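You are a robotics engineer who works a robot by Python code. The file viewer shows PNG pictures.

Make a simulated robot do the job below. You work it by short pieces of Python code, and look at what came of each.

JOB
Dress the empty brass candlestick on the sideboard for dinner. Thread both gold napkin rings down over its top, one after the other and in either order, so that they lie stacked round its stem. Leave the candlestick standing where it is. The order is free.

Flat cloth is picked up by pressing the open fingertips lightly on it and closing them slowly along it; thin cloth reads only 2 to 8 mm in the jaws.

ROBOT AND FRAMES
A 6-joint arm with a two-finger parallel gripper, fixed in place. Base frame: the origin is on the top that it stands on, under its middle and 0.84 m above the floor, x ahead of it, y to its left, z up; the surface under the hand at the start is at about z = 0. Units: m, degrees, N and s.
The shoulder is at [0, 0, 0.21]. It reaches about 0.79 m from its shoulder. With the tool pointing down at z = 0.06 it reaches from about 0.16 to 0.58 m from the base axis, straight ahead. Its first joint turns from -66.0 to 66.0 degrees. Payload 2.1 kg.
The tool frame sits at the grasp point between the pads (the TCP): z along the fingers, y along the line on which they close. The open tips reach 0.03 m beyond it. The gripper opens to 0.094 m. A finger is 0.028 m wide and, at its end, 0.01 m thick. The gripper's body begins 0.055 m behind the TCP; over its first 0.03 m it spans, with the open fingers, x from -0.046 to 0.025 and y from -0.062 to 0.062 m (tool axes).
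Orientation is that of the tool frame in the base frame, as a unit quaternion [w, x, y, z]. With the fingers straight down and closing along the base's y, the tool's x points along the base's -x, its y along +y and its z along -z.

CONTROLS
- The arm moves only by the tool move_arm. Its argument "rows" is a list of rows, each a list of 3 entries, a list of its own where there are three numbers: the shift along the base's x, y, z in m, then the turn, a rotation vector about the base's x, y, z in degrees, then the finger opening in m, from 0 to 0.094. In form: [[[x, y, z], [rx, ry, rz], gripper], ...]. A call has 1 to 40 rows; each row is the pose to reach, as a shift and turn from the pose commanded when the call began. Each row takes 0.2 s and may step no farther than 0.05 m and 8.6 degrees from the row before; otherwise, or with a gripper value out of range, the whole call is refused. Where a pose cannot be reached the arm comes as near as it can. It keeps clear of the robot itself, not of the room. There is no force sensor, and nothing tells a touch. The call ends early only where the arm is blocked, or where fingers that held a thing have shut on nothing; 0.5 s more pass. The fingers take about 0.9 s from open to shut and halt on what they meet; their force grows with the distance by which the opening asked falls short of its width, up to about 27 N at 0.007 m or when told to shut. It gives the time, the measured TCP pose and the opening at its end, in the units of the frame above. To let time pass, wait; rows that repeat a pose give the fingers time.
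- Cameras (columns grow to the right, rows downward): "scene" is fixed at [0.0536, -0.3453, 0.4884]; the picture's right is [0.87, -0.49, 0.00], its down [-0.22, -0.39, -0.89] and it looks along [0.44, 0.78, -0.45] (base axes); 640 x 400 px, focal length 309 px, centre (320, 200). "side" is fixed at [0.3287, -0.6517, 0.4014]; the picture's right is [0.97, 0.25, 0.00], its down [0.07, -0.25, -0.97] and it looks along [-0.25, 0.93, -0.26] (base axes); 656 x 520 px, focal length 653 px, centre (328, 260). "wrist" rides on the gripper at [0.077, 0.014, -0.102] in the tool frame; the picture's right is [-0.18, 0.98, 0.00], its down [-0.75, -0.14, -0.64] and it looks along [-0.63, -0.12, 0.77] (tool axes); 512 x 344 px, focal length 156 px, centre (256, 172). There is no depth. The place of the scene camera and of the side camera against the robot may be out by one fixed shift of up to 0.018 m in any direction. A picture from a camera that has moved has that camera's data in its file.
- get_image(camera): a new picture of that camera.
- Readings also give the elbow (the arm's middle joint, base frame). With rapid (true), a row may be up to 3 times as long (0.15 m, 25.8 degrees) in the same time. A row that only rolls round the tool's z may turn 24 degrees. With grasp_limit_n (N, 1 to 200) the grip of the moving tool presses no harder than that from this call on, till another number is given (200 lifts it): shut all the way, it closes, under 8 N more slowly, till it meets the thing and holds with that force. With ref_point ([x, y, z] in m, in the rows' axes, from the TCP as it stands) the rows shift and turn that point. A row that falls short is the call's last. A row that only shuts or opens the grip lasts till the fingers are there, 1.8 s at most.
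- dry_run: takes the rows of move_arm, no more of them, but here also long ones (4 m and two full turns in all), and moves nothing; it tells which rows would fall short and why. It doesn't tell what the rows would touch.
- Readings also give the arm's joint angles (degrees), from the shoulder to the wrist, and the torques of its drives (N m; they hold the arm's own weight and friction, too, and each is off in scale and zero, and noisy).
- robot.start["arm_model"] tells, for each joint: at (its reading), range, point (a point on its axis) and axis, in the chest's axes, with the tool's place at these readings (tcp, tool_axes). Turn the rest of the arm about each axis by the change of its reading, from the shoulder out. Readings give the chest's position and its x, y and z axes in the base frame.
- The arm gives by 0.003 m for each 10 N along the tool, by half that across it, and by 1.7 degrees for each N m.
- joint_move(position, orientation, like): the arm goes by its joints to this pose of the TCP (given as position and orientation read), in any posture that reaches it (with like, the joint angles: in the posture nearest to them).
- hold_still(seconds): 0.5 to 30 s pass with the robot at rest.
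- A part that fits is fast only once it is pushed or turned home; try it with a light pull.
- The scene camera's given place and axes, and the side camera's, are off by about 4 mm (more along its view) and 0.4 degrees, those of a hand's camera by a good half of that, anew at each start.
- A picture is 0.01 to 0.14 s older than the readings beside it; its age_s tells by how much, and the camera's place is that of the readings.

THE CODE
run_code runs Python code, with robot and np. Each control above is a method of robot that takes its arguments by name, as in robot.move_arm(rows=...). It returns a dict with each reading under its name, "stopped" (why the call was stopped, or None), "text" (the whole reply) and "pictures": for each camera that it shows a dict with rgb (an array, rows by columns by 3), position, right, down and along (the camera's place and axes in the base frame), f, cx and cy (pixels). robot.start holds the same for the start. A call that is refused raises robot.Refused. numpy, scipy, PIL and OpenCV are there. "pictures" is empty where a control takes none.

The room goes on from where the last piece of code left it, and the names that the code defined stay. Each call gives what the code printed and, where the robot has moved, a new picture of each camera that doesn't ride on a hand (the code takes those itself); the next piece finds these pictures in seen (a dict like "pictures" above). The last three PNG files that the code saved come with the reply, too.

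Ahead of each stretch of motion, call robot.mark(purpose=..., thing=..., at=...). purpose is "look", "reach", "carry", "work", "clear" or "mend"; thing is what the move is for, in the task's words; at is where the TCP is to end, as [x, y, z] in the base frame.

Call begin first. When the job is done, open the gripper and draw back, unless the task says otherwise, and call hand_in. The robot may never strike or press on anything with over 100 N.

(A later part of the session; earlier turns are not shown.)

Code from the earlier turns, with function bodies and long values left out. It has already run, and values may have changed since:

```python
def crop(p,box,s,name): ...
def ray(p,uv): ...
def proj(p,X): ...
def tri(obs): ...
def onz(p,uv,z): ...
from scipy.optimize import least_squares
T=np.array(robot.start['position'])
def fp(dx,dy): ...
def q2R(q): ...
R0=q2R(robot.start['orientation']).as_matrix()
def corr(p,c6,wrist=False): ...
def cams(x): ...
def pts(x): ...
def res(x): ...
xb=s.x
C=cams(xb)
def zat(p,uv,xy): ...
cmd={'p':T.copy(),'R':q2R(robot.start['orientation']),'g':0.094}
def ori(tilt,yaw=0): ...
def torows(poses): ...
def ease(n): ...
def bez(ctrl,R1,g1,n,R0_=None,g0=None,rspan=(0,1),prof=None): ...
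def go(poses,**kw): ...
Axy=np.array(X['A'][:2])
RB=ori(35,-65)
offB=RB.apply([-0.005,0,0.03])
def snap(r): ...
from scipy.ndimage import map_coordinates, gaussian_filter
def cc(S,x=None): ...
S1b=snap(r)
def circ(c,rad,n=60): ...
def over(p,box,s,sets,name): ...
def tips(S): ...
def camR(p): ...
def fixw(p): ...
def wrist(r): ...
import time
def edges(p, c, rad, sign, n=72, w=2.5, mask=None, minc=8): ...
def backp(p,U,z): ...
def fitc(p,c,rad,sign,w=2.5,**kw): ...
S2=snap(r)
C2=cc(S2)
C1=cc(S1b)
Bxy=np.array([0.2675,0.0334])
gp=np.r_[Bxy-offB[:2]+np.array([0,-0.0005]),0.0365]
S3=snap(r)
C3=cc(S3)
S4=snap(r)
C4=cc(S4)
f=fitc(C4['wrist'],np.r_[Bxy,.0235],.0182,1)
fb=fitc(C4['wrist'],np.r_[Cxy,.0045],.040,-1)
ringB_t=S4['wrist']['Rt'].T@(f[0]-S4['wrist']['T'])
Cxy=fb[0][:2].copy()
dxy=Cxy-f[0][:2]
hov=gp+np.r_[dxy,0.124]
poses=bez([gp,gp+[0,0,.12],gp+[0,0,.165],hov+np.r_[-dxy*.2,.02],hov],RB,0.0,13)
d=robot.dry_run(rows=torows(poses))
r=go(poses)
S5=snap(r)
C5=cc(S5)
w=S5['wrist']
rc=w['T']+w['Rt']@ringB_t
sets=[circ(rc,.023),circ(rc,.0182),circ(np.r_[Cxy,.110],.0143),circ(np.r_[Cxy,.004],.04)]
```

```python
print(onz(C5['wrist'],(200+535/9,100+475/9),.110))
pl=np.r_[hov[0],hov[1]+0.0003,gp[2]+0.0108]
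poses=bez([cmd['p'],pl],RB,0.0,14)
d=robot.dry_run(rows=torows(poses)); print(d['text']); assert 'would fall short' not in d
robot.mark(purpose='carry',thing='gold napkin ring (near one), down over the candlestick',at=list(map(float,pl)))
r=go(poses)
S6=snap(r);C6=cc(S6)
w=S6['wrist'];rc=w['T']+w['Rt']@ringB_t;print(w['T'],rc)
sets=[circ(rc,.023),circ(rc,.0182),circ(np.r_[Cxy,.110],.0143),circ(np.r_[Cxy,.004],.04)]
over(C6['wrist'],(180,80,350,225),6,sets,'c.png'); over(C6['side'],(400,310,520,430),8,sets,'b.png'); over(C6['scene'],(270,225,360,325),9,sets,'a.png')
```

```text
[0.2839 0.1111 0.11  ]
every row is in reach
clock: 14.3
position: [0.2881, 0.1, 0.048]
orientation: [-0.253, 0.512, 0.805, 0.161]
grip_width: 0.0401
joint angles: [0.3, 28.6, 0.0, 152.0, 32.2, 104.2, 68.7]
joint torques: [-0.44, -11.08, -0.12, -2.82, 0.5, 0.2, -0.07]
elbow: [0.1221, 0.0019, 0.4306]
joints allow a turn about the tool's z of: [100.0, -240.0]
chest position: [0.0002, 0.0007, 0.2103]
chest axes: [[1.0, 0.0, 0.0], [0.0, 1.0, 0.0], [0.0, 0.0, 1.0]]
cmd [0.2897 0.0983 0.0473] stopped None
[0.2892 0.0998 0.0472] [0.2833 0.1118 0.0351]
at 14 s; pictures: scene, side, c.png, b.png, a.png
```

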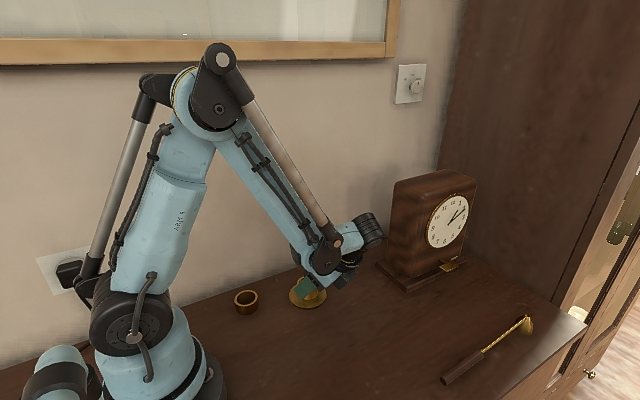

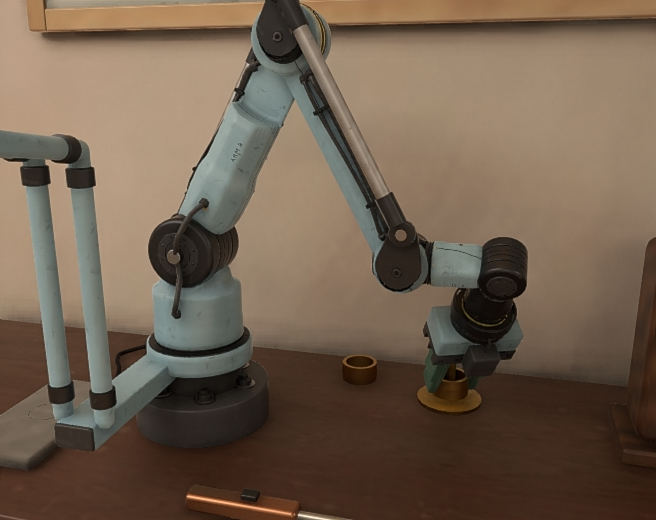

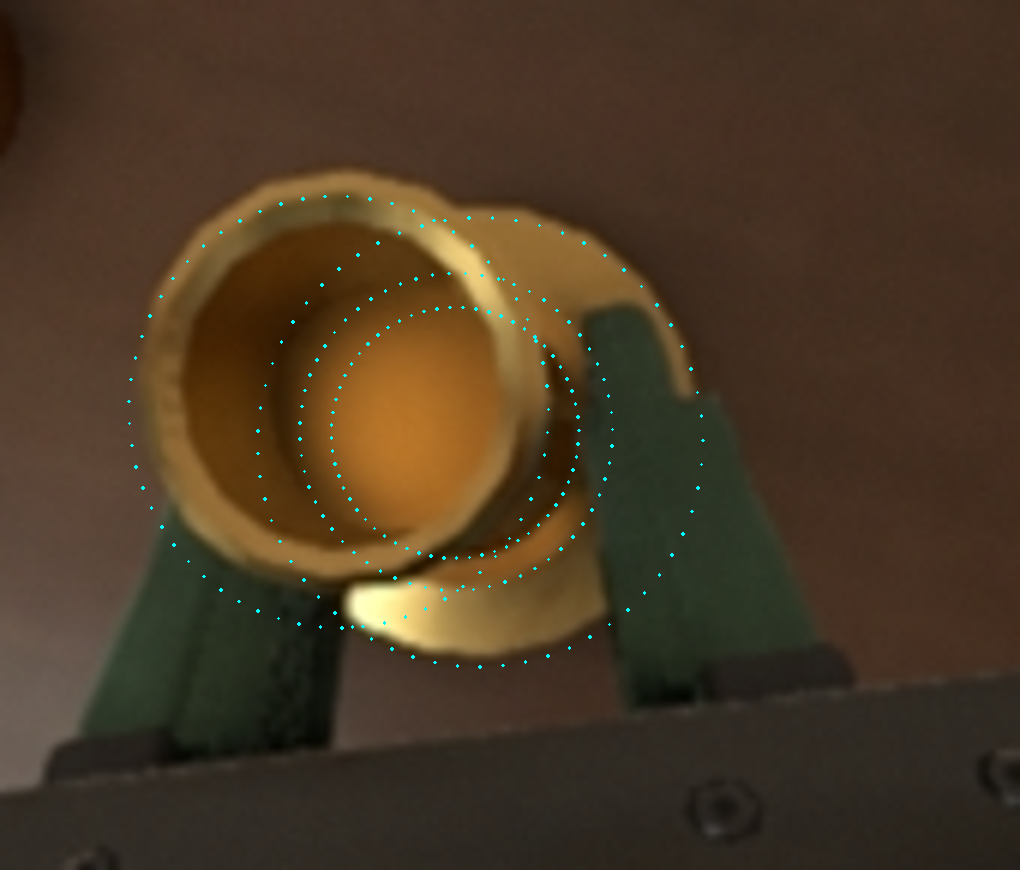

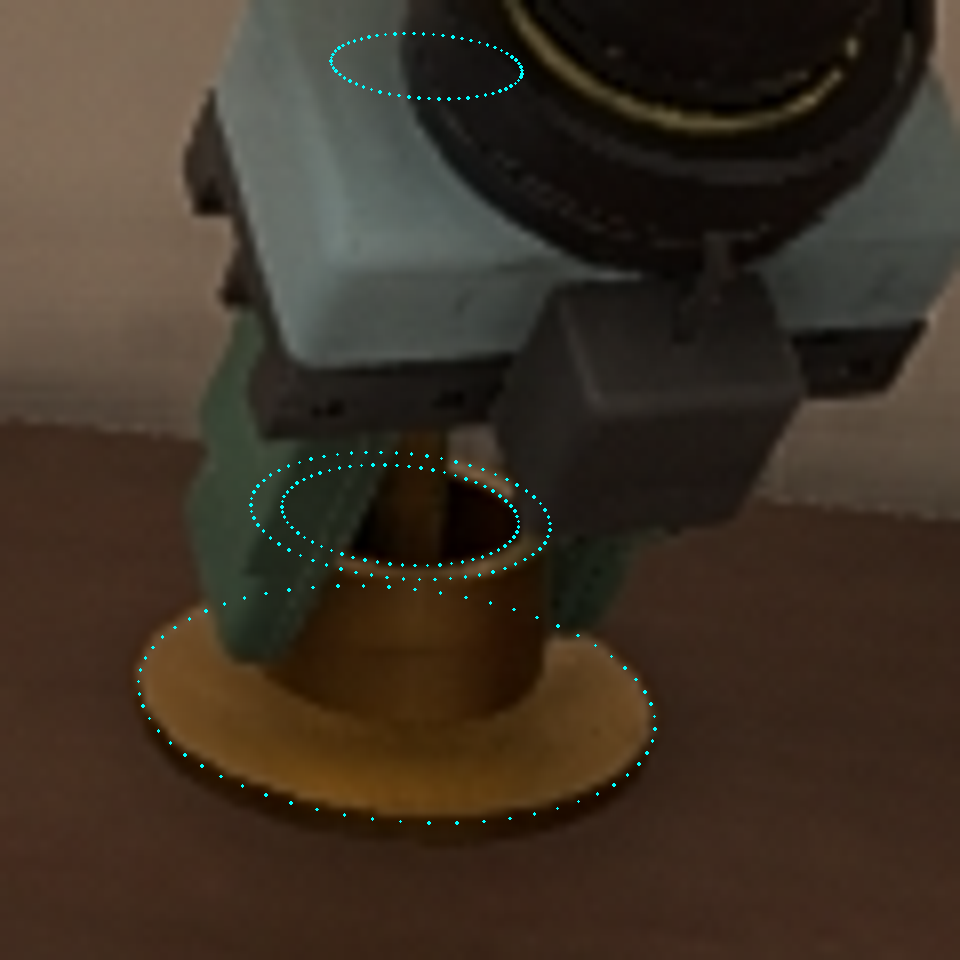

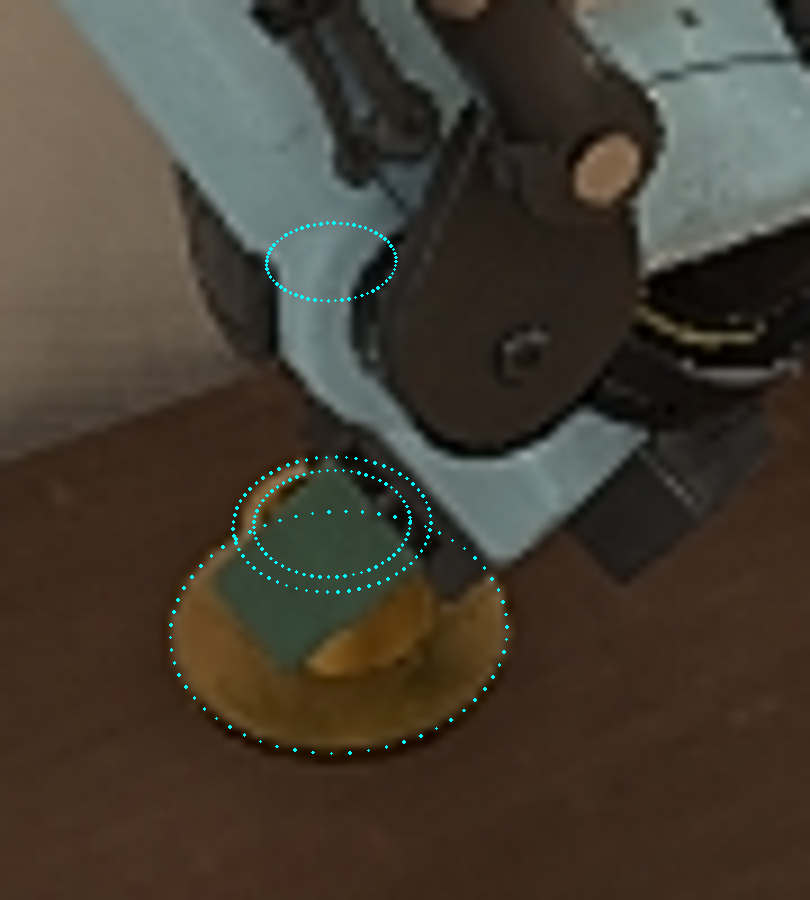

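```python
robot.mark(purpose='clear',thing='gold napkin ring (near one)',at=list(map(float,pl)))
r=go([(pl,RB,0.066)])
S7=snap(r);C7=cc(S7)
fa=fitc(C5['wrist'],np.r_[Axy,.0235],.023,-1,w=3);fa2=fitc(C5['wrist'],fa[0],.0182,1);print(fa[:4],fa2[:4])
Axy=fa[0][:2].copy()
sets=[circ(rc,.023),circ(np.r_[Cxy,.004],.04),circ(fa[0],.023)]
over(C7['side'],(330,330,500,430),7,sets,'b.png'); over(C7['scene'],(225,255,345,325),9,sets,'a.png')
def box(lo,hi,st=.004):
    g=np.meshgrid(*[np.linspace(a,b,max(2,int((b-a)/st)+1)) for a,b in zip(lo,hi)]); return np.stack([x.ravel() for x in g],1)
def hand(g):
    h=g/2
    return dict(f=np.r_[box([-.015,h,-.055],[.015,h+.016,.005]),box([-.014,h,0],[.014,h+.01,.03]),box([-.015,-h-.016,-.055],[.015,-h,.005]),box([-.014,-h-.01,0],[.014,-h,.03])],
      b=np.r_[box([-.025,-.05,-.105],[.025,.05,-.055]),box([-.046,-.018,-.095],[-.025,.018,-.055]),box([-.035,-.035,-.2],[.035,.035,-.105],.008)],
      c=box([.062,-.005,-.135],[.105,.035,-.092]))
def clear(p,Rr,g):
    out={}
    for k,Y in hand(max(g,.04)).items():
        Y=p+Rr.apply(Y); rr=np.linalg.norm(Y[:,:2]-Cxy,axis=1)
        out[k]=round(float(np.hypot(np.maximum(rr-.0145,0),np.maximum(Y[:,2]-.111,0)).min()),3); out[k+'w']=round(float(.21-Y[:,1].max()),3)
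    return out
for tl,yaw in[(28,-60),(25,-60),(30,-60),(28,-65)]:
    Rg=ori(tl,yaw);o=Rg.apply([-.004,0,.03]);z=.0038-Rg.apply([-.014,0,.03])[2];p=np.r_[Axy-o[:2],z]
    print(tl,yaw,p,clear(p,Rg,.066),robot.dry_run(rows=torows([(pl+[0,0,.12],RB,.066),(p+[0,0,.12],Rg,.066),(p-[0,0,.003],Rg,.066)]))['text'])
```

```text
clock: 15.2
position: [0.2881, 0.1, 0.0479]
orientation: [-0.253, 0.512, 0.805, 0.161]
grip_width: 0.0662
joint angles: [0.3, 28.6, 0.0, 152.0, 32.2, 104.2, 68.7]
joint torques: [-0.21, -11.74, 0.02, -2.8, 0.51, 0.25, -0.08]
elbow: [0.1221, 0.0019, 0.4306]
joints allow a turn about the tool's z of: [100.0, -240.0]
chest position: [0.0002, 0.0007, 0.2103]
chest axes: [[1.0, 0.0, 0.0], [0.0, 1.0, 0.0], [0.0, 0.0, 1.0]]
cmd [0.2897 0.0983 0.0473] stopped None
(array([0.1622, 0.146 , 0.0235]), np.float64(0.02322372996780883), 72, np.float64(0.00013947954870713146)) (array([0.1622, 0.146 , 0.0235]), np.float64(0.017763777586011404), 72, np.float64(0.00013326808494567438))
28 -60 [0.1675 0.1369 0.0369] {'f': 0.043, 'fw': 0.029, 'b': 0.025, 'bw': 0.051, 'c': 0.099, 'cw': 0.013} every row is in reach
25 -60 [0.1667 0.1382 0.0369] {'f': 0.045, 'fw': 0.028, 'b': 0.028, 'bw': 0.047, 'c': 0.104, 'cw': 0.006} every row is in reach
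30 -60 [0.168  0.136  0.0368] {'f': 0.041, 'fw': 0.029, 'b': 0.024, 'bw': 0.054, 'c': 0.095, 'cw': 0.018} would fall short: row 3 (row 3: joint 3 at its end (1 is at the shoulder); short by 0.005 m and 0.0 degrees; no clear posture reaches the last pose from here; it does with the tool turned by [-6.0, 11.0, 7.0] degrees about the base axes)
28 -65 [0.1667 0.1364 0.0369] {'f': 0.043, 'fw': 0.031, 'b': 0.031, 'bw': 0.056, 'c': 0.096, 'cw': 0.014} would fall short: row 3 (row 3: joint 3 at its end (1 is at the shoulder); short by 0.004 m and 0.0 degrees; no clear posture reaches the last pose from here; it does with the tool turned by [-6.0, 12.0, 7.0] degrees about the base axes)
at 15 s; pictures: scene, side, b.png, a.png
```

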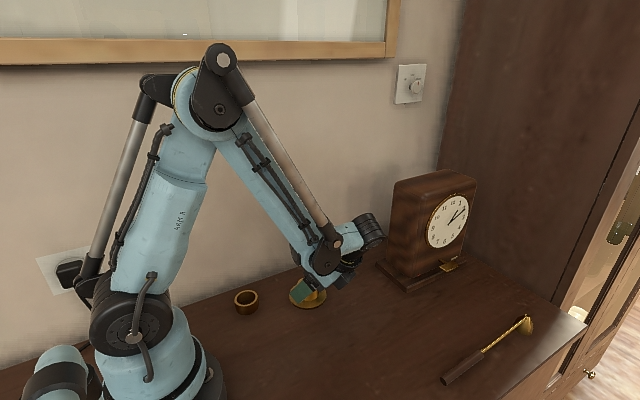

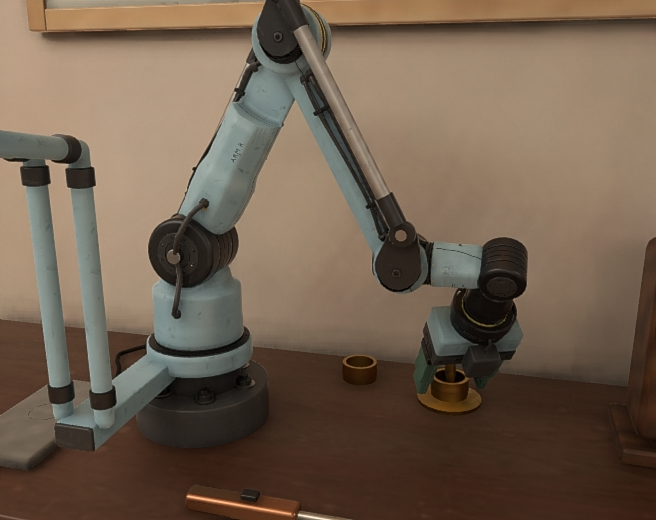

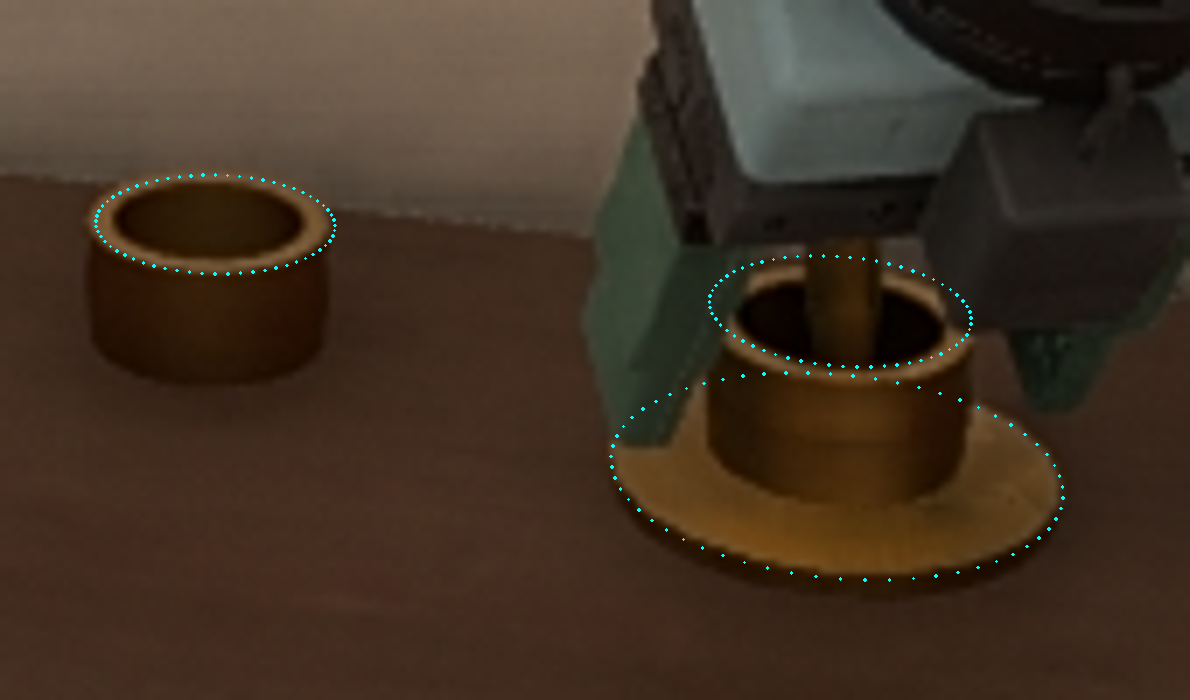

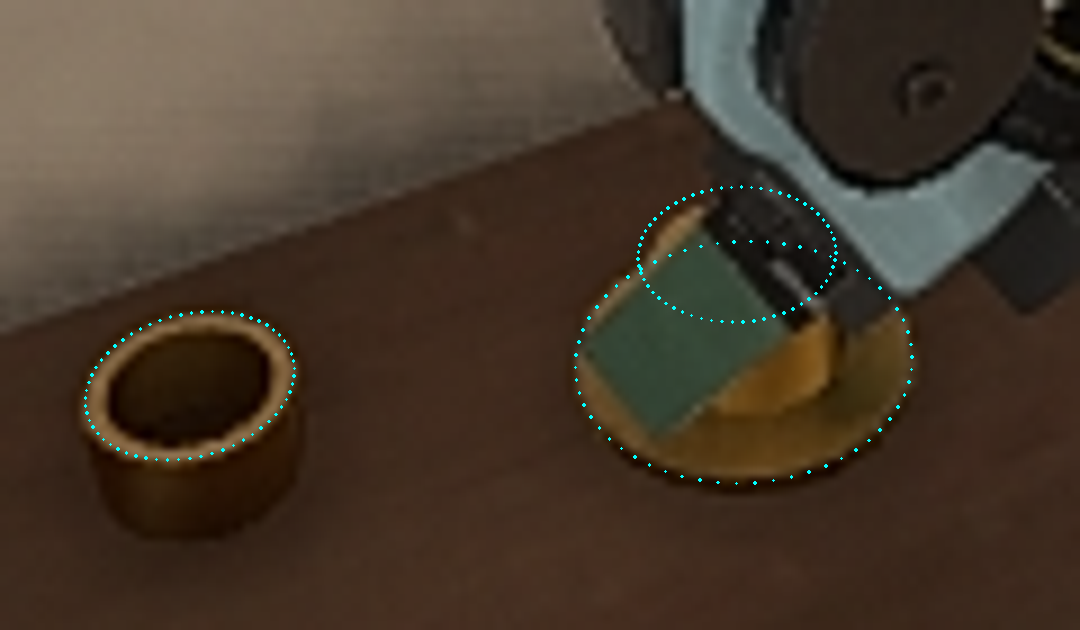

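```python
for uv in [(424,13.6),(437,30.4),(460,13)]:
    for yy in (.025,.05):
        o,d=ray(C['side'],uv);Y=o+d*(yy-o[1])/d[1];print(uv,R0.T@(Y-T))
crop(S5['wrist'],(156,0,512,200),4,'c.png')
over(C5['wrist'],(100,0,456,200),4,[np.array([[x,y,0] for x in np.arange(.1,.45,.01) for y in(.21,.22)])],'c.png')
def hand(g,_h=hand):
    H=_h(g); Y=H['c']; H['c']=Y[np.abs(Y[:,0]-.085)+np.abs(Y[:,2]+.112)<.026]; return H
RA=ori(28,-58);offA=RA.apply([-.004,0,.03]);ga=np.r_[Axy-offA[:2]+[-.0004,-.001],.0372]
preA=ga+[0,0,.04]
p0=cmd['p']
ctrl=[p0,p0+[0,0,.12],p0+[0,0,.16],np.r_[preA[:2],.2],np.r_[preA[:2],.16],preA]
poses=bez(ctrl,RA,0.066,16,rspan=(.3,.85))
for p,Rr,g in poses+[(ga,RA,.066)]: print(p,clear(p,Rr,g))
print(robot.dry_run(rows=torows(poses+[(ga-[0,0,.004],RA,.066)]))['text'])
```

```text
(424, 13.6) [ 0.1002  0.0016 -0.1106]
(424, 13.6) [ 0.1033  0.0266 -0.113 ]
(437, 30.4) [ 0.0871  0.0016 -0.0949]
(437, 30.4) [ 0.0896  0.0266 -0.0967]
(460, 13) [ 0.0658  0.0016 -0.1102]
(460, 13) [ 0.0676  0.0266 -0.1126]
[0.2897 0.0983 0.0587] {'f': 0.018, 'fw': 0.068, 'b': 0.012, 'bw': 0.101, 'c': 0.068, 'cw': 0.076}
[0.2896 0.0984 0.0733] {'f': 0.018, 'fw': 0.067, 'b': 0.024, 'bw': 0.101, 'c': 0.083, 'cw': 0.076}
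[0.2892 0.0985 0.0905] {'f': 0.018, 'fw': 0.067, 'b': 0.038, 'bw': 0.1, 'c': 0.1, 'cw': 0.076}
[0.2878 0.0989 0.11  ] {'f': 0.017, 'fw': 0.067, 'b': 0.053, 'bw': 0.1, 'c': 0.12, 'cw': 0.075}
[0.2844 0.1    0.1311] {'f': 0.014, 'fw': 0.066, 'b': 0.069, 'bw': 0.099, 'c': 0.141, 'cw': 0.074}
[0.2769 0.1023 0.1523] {'f': 0.012, 'fw': 0.063, 'b': 0.083, 'bw': 0.096, 'c': 0.162, 'cw': 0.07}
[0.2628 0.1066 0.1705] {'f': 0.027, 'fw': 0.059, 'b': 0.094, 'bw': 0.09, 'c': 0.18, 'cw': 0.063}
[0.2422 0.113  0.1808] {'f': 0.039, 'fw': 0.052, 'b': 0.098, 'bw': 0.081, 'c': 0.192, 'cw': 0.054}
[0.2193 0.12   0.1815] {'f': 0.048, 'fw': 0.045, 'b': 0.098, 'bw': 0.073, 'c': 0.196, 'cw': 0.045}
[0.1982 0.1265 0.1735] {'f': 0.058, 'fw': 0.039, 'b': 0.094, 'bw': 0.064, 'c': 0.194, 'cw': 0.036}
[0.1823 0.1315 0.1584] {'f': 0.062, 'fw': 0.033, 'b': 0.085, 'bw': 0.058, 'c': 0.186, 'cw': 0.029}
[0.1731 0.1343 0.1394] {'f': 0.062, 'fw': 0.031, 'b': 0.071, 'bw': 0.054, 'c': 0.173, 'cw': 0.024}
[0.1691 0.1355 0.1204] {'f': 0.058, 'fw': 0.029, 'b': 0.057, 'bw': 0.051, 'c': 0.159, 'cw': 0.021}
[0.1677 0.1359 0.1032] {'f': 0.052, 'fw': 0.029, 'b': 0.046, 'bw': 0.051, 'c': 0.145, 'cw': 0.02}
[0.1674 0.136  0.0886] {'f': 0.047, 'fw': 0.029, 'b': 0.038, 'bw': 0.051, 'c': 0.134, 'cw': 0.02}
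[0.1674 0.136  0.0772] {'f': 0.044, 'fw': 0.029, 'b': 0.035, 'bw': 0.051, 'c': 0.126, 'cw': 0.02}
[0.1674 0.136  0.0372] {'f': 0.043, 'fw': 0.029, 'b': 0.024, 'bw': 0.051, 'c': 0.1, 'cw': 0.02}
every row is in reach
at 15 s; pictures: scene, side, c.png
```

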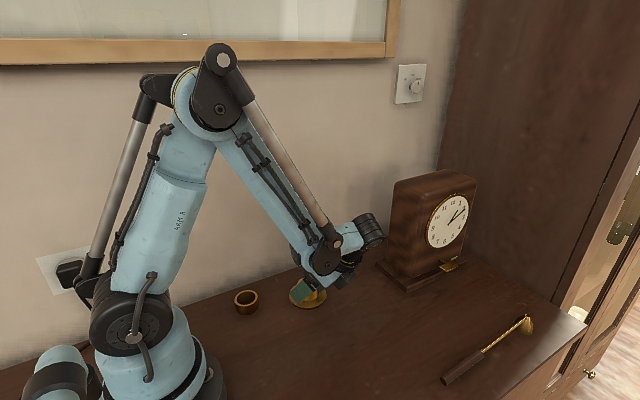

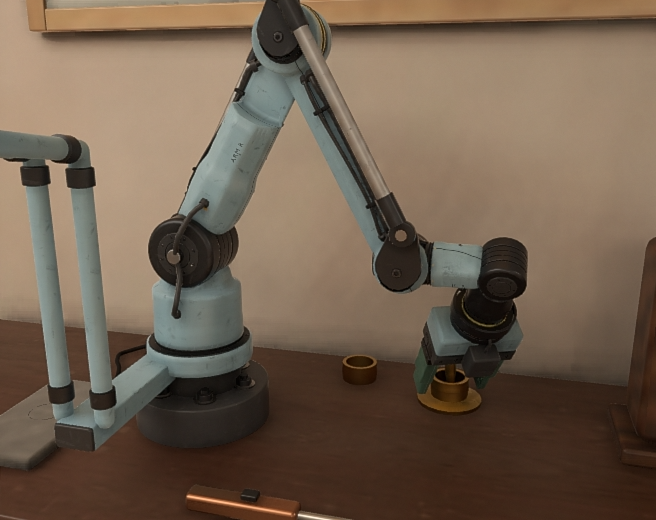

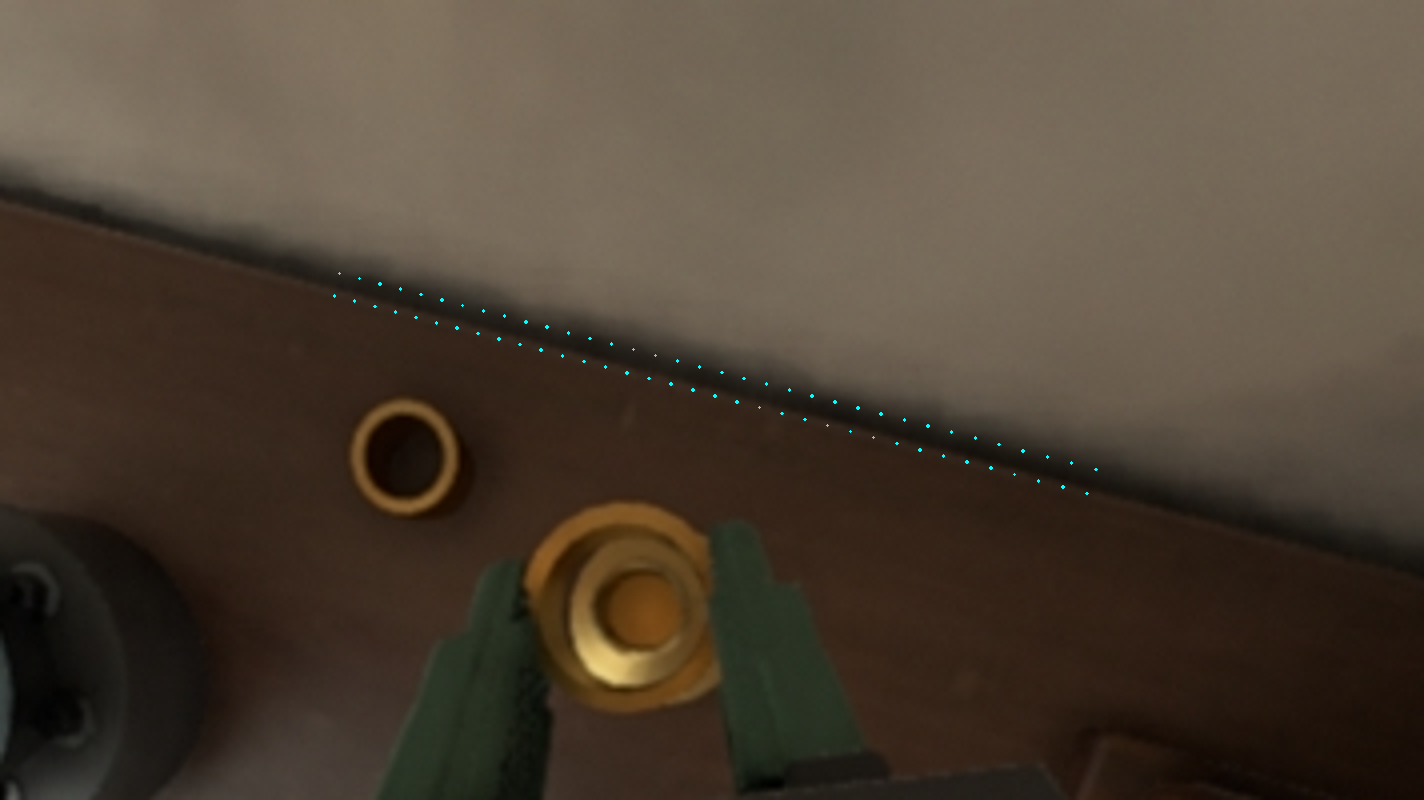

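```python
ctrl=[p0,p0+[0,0,.11],p0+[0,0,.14],p0+[0,0,.155],np.r_[preA[:2],.195],np.r_[preA[:2],.16],preA]
poses=bez(ctrl,RA,0.066,16,rspan=(.3,.85))
print([clear(*q)['f'] for q in poses])
d=robot.dry_run(rows=torows(poses)); assert 'would fall short' not in d
robot.mark(purpose='reach',thing='gold napkin ring (second one)',at=list(map(float,ga)))
r=go(poses)
S8=snap(r);C8=cc(S8)
sets=[circ(np.r_[Axy,.0235],.023),circ(np.r_[Cxy,.004],.04),tips(S8)]
over(C8['wrist'],(150,60,450,220),4,sets,'c.png');over(C8['side'],(310,290,500,430),6,sets,'b.png')
f=fitc(C8['wrist'],np.r_[Axy,.0235],.023,-1,w=3);print(S8['wrist']['T'],f[:4])
```

```text
[0.018, 0.018, 0.018, 0.018, 0.017, 0.02, 0.033, 0.041, 0.046, 0.053, 0.06, 0.061, 0.058, 0.052, 0.047, 0.044]
clock: 18.8
position: [0.1667, 0.138, 0.0767]
orientation: [-0.21, 0.472, 0.848, 0.119]
grip_width: 0.0662
joint angles: [-15.6, -3.0, 0.0, 147.0, 27.0, 97.4, 75.5]
joint torques: [0.17, -6.34, 0.03, -3.56, 0.38, 0.16, -0.12]
elbow: [-0.0133, -0.0027, 0.4611]
joints allow a turn about the tool's z of: [90.0, -240.0]
chest position: [0.0002, 0.0007, 0.2103]
chest axes: [[1.0, 0.0, 0.0], [0.0, 1.0, 0.0], [0.0, 0.0, 1.0]]
cmd [0.1674 0.136  0.0772] stopped None
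[0.1674 0.1373 0.0762] (array([0.1604, 0.1453, 0.0235]), np.float64(0.022865458942086723), 72, np.float64(8.945740872327683e-05))
at 19 s; pictures: scene, side, c.png, b.png
```

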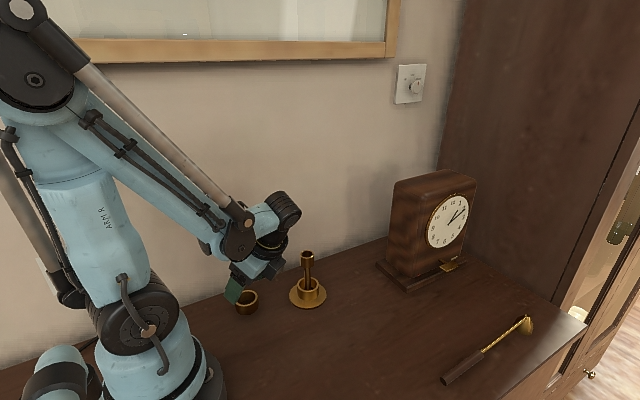

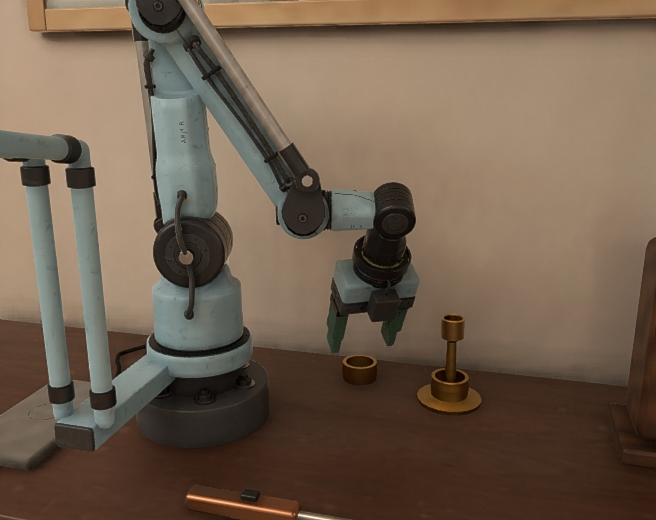

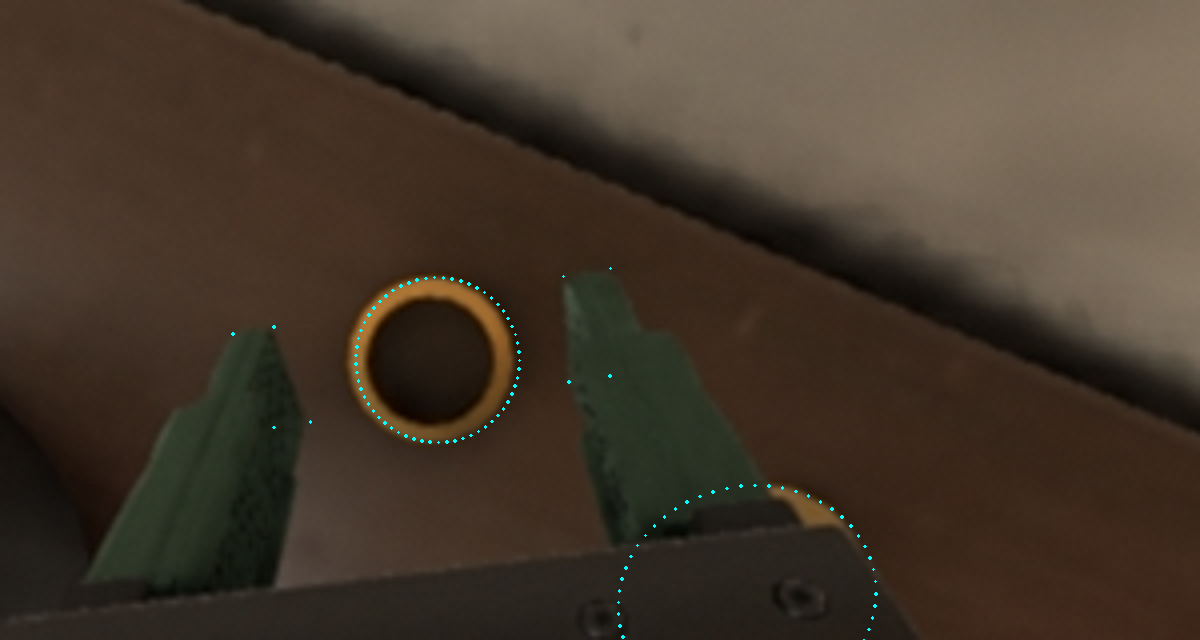

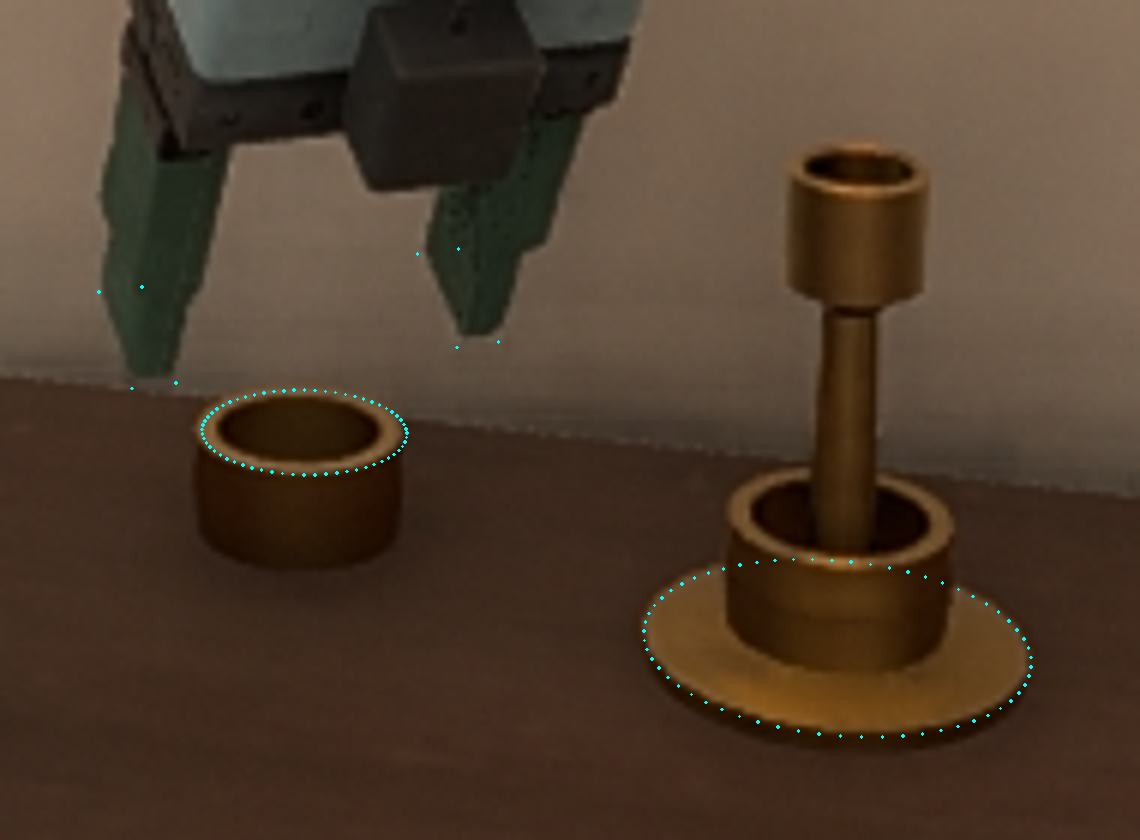

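```python
Axy=f[0][:2].copy()
ga=np.r_[Axy-offA[:2]+[0,-.001],.037]
poses=bez([cmd['p'],ga],RA,0.062,5)
d=robot.dry_run(rows=torows(poses)); print(d['text']); assert 'would fall short' not in d
robot.mark(purpose='reach',thing='gold napkin ring (second one)',at=list(map(float,ga)))
r=go(poses)
w=wrist(r);f=fitc(corr(w,xb[12:18],True),np.r_[Axy,.0235],.023,-1,w=4);print(w['T'],f[:4])
if np.linalg.norm(f[0][:2]-Axy)<0.002 and f[2]>50 and r['stopped'] is None:
    r=go([(ga,RA,0.0)],grasp_limit_n=20)
S9=snap(r);C9=cc(S9)
sets=[circ(np.r_[Axy,.0235],.023),circ(np.r_[Axy,.0235],.0182),tips(S9)]
over(C9['wrist'],(190,90,320,210),8,sets,'c.png'); over(C9['side'],(310,310,420,400),9,sets,'b.png')
```

```text
every row is in reach
clock: 20.2
position: [0.1659, 0.1368, 0.038]
orientation: [-0.21, 0.472, 0.848, 0.119]
grip_width: 0.0634
joint angles: [-15.5, 13.5, 0.0, 165.6, 26.9, 97.4, 75.4]
joint torques: [-0.57, -7.58, -0.05, -2.21, 0.41, 0.17, -0.03]
elbow: [0.0564, 0.0151, 0.4524]
joints allow a turn about the tool's z of: [90.0, -240.0]
chest position: [0.0002, 0.0007, 0.2103]
chest axes: [[1.0, 0.0, 0.0], [0.0, 1.0, 0.0], [0.0, 0.0, 1.0]]
cmd [0.166  0.1353 0.037 ] stopped None
[0.1647 0.1362 0.0369] (array([0.1604, 0.1457, 0.0235]), np.float64(0.02287298379882963), 57, np.float64(9.52961720855107e-05))
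clock: 21.3
position: [0.1658, 0.1368, 0.0381]
orientation: [-0.21, 0.472, 0.848, 0.119]
grip_width: 0.0404
joint angles: [-15.5, 13.5, 0.0, 165.5, 26.9, 97.4, 75.4]
joint torques: [0.02, -7.28, -0.07, -2.1, 0.44, 0.12, -0.12]
elbow: [0.0564, 0.0151, 0.4524]
joints allow a turn about the tool's z of: [90.0, -240.0]
chest position: [0.0002, 0.0007, 0.2103]
chest axes: [[1.0, 0.0, 0.0], [0.0, 1.0, 0.0], [0.0, 0.0, 1.0]]
cmd [0.166  0.1353 0.037 ] stopped None
at 21 s; pictures: scene, side, c.png, b.png
```

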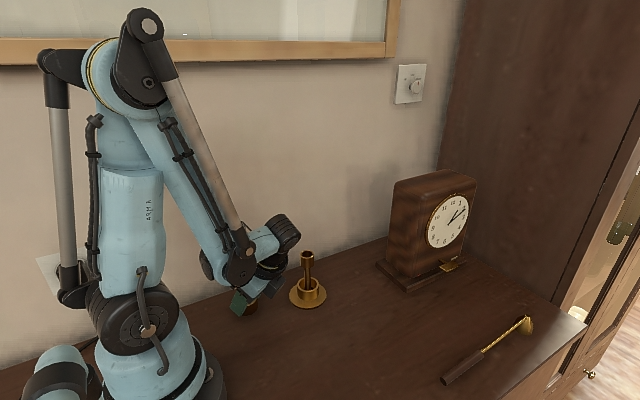

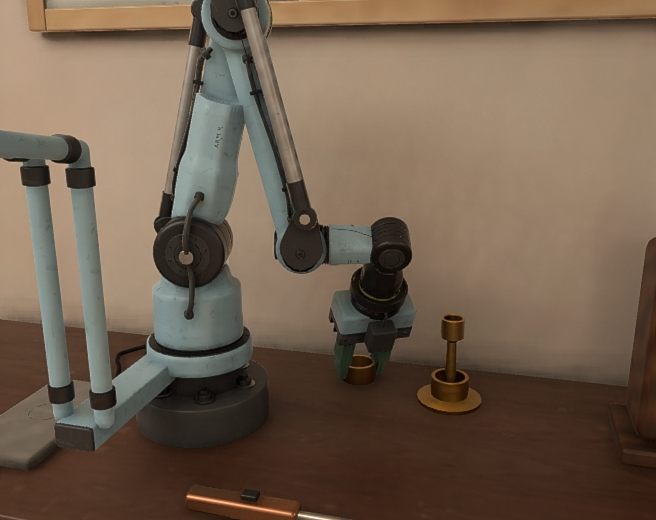

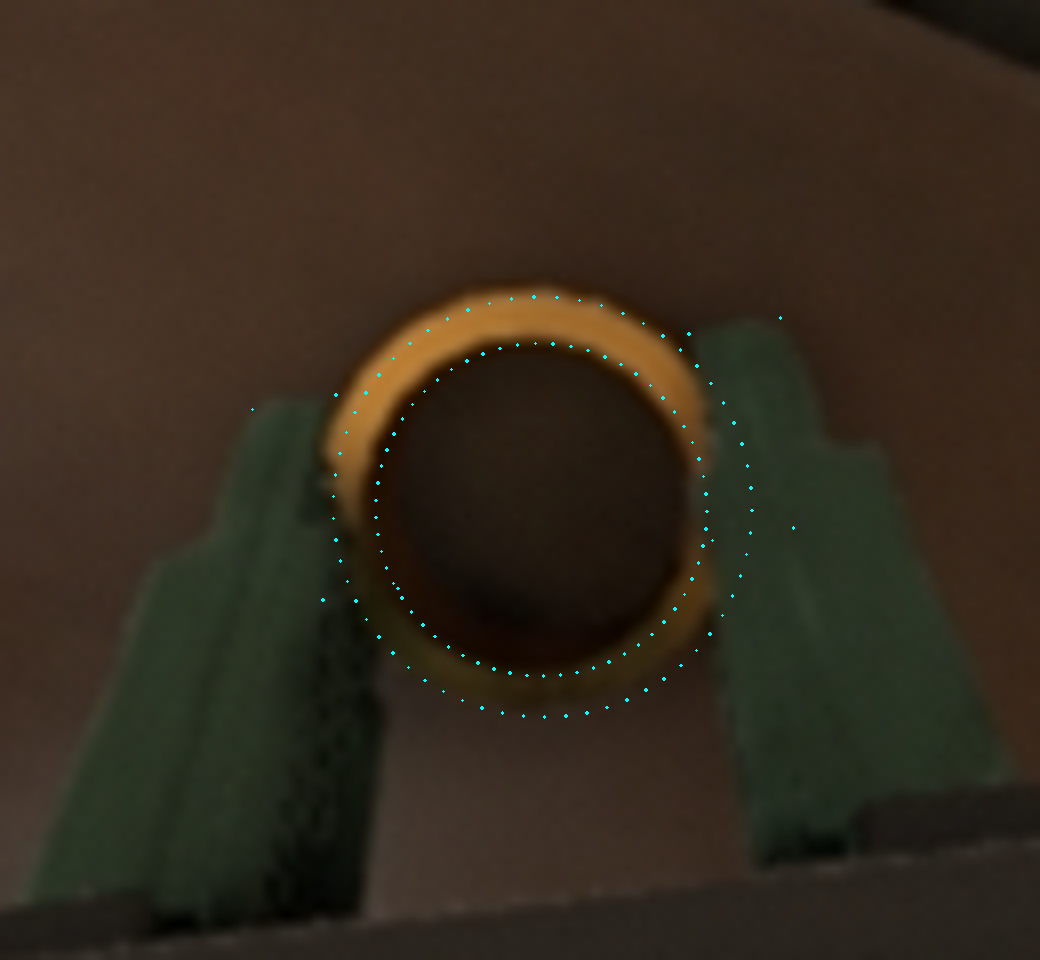

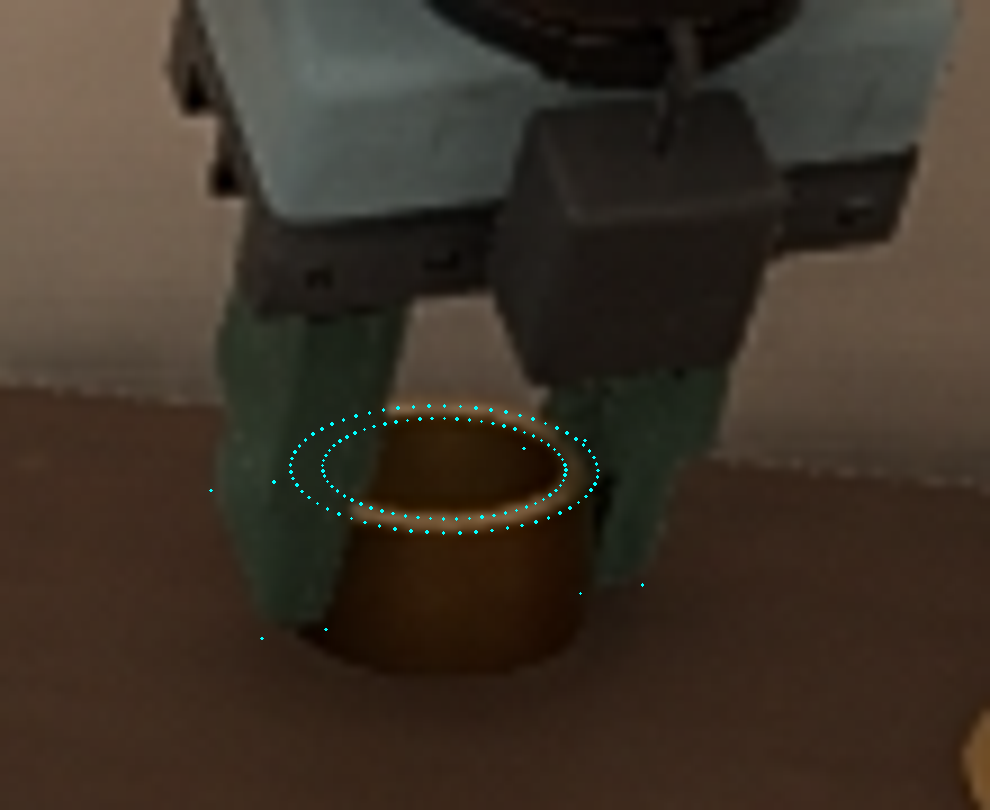

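```python
f=fitc(C9['wrist'],np.r_[Axy,.0235],.0182,1,minc=3);print(f[:4],S9['wrist']['T'])
ringA_t=S9['wrist']['Rt'].T@(f[0]-S9['wrist']['T']); print('ring top centre in tool',ringA_t)
Cxy=np.array([.2839,.1111])
oA=RA.apply(ringA_t)
hov=np.r_[Cxy-oA[:2]+[0.0002,-.0008],ga[2]+.124]; dxy=hov[:2]-ga[:2]
poses=bez([ga,ga+[0,0,.11],ga+[0,0,.16],hov+np.r_[-dxy*.25,.02],hov],RA,0.0,14)
for p,Rr,g in poses: print(p,'ring bottom',round(p[2]-ga[2],4),'gap',round(np.linalg.norm(p[:2]-hov[:2])-.0235-.0143,4),clear(p,Rr,g))
d=robot.dry_run(rows=torows(poses)); print(d['text'])
assert 'would fall short' not in d
assert all((p[2]-ga[2]>.12) or np.linalg.norm(p[:2]-hov[:2])>.052 for p,_,_ in poses)
assert all(min(clear(*q).values())>.012 for q in poses)
robot.mark(purpose='carry',thing='gold napkin ring (second one), onto the candlestick',at=[float(hov[0]),float(hov[1]),float(ga[2]+.0335)])
r=go(poses)
S10=snap(r);C10=cc(S10)
w=S10['wrist'];rc=w['T']+w['Rt']@ringA_t;print(w['T'],rc)
sets=[circ(rc,.023),circ(rc,.0182),circ(np.r_[Cxy,.110],.0138),circ(np.r_[Cxy,.033],.023)]
over(C10['wrist'],(200,100,312,205),9,sets,'c.png'); over(C10['side'],(395,265,515,425),7,sets,'b.png'); over(C10['scene'],(270,205,360,315),9,sets,'a.png')
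```

```text
(array([0.1589, 0.1451, 0.0235]), np.float64(0.018278492051042452), 72, np.float64(9.18098145374479e-05)) [0.1646 0.1362 0.037 ]
ring top centre in tool [ 0.003  -0.0002  0.0169]
[0.166  0.1353 0.0474] ring bottom 0.0104 gap 0.0906 {'f': 0.053, 'fw': 0.036, 'b': 0.027, 'bw': 0.051, 'c': 0.106, 'cw': 0.021}
[0.1661 0.1353 0.0609] ring bottom 0.0239 gap 0.0906 {'f': 0.053, 'fw': 0.036, 'b': 0.031, 'bw': 0.051, 'c': 0.115, 'cw': 0.021}
[0.1663 0.1352 0.0771] ring bottom 0.0401 gap 0.0903 {'f': 0.053, 'fw': 0.036, 'b': 0.035, 'bw': 0.051, 'c': 0.126, 'cw': 0.021}
[0.1672 0.135  0.0954] ring bottom 0.0584 gap 0.0894 {'f': 0.057, 'fw': 0.037, 'b': 0.041, 'bw': 0.052, 'c': 0.139, 'cw': 0.021}
[0.1692 0.1344 0.1151] ring bottom 0.0781 gap 0.0873 {'f': 0.062, 'fw': 0.037, 'b': 0.053, 'bw': 0.052, 'c': 0.154, 'cw': 0.022}
[0.1737 0.1332 0.1355] ring bottom 0.0985 gap 0.0827 {'f': 0.066, 'fw': 0.038, 'b': 0.068, 'bw': 0.053, 'c': 0.169, 'cw': 0.023}
[0.1828 0.1307 0.1547] ring bottom 0.1177 gap 0.0733 {'f': 0.065, 'fw': 0.041, 'b': 0.083, 'bw': 0.056, 'c': 0.183, 'cw': 0.026}
[0.198  0.1265 0.1689] ring bottom 0.1319 gap 0.0574 {'f': 0.06, 'fw': 0.045, 'b': 0.091, 'bw': 0.06, 'c': 0.191, 'cw': 0.03}
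[0.2171 0.1213 0.1756] ring bottom 0.1386 gap 0.0377 {'f': 0.048, 'fw': 0.05, 'b': 0.095, 'bw': 0.065, 'c': 0.192, 'cw': 0.035}
[0.2362 0.1161 0.1766] ring bottom 0.1396 gap 0.0179 {'f': 0.037, 'fw': 0.056, 'b': 0.097, 'bw': 0.071, 'c': 0.189, 'cw': 0.04}
[0.2536 0.1113 0.1744] ring bottom 0.1374 gap -0.0002 {'f': 0.031, 'fw': 0.06, 'b': 0.097, 'bw': 0.075, 'c': 0.184, 'cw': 0.045}
[0.2688 0.1072 0.1705] ring bottom 0.1335 gap -0.0159 {'f': 0.026, 'fw': 0.065, 'b': 0.099, 'bw': 0.08, 'c': 0.179, 'cw': 0.049}
[0.281  0.1038 0.1658] ring bottom 0.1288 gap -0.0286 {'f': 0.022, 'fw': 0.068, 'b': 0.099, 'bw': 0.083, 'c': 0.173, 'cw': 0.052}
[0.2899 0.1014 0.161 ] ring bottom 0.124 gap -0.0378 {'f': 0.019, 'fw': 0.07, 'b': 0.098, 'bw': 0.085, 'c': 0.168, 'cw': 0.055}
every row is in reach
clock: 24.6
position: [0.2893, 0.1033, 0.1607]
orientation: [-0.21, 0.472, 0.848, 0.119]
grip_width: 0.0403
joint angles: [-4.3, 5.0, 0.0, 120.0, 25.2, 102.3, 65.2]
joint torques: [0.42, -10.35, -0.09, -4.77, 0.39, 0.19, -0.15]
elbow: [0.024, 0.0011, 0.4594]
joints allow a turn about the tool's z of: [100.0, -230.0]
chest position: [0.0002, 0.0007, 0.2103]
chest axes: [[1.0, 0.0, 0.0], [0.0, 1.0, 0.0], [0.0, 0.0, 1.0]]
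cmd [0.2899 0.1014 0.161 ] stopped None
[0.2893 0.1022 0.1588] [0.2835 0.1111 0.1453]
at 25 s; pictures: scene, side, c.png, b.png, a.png
```

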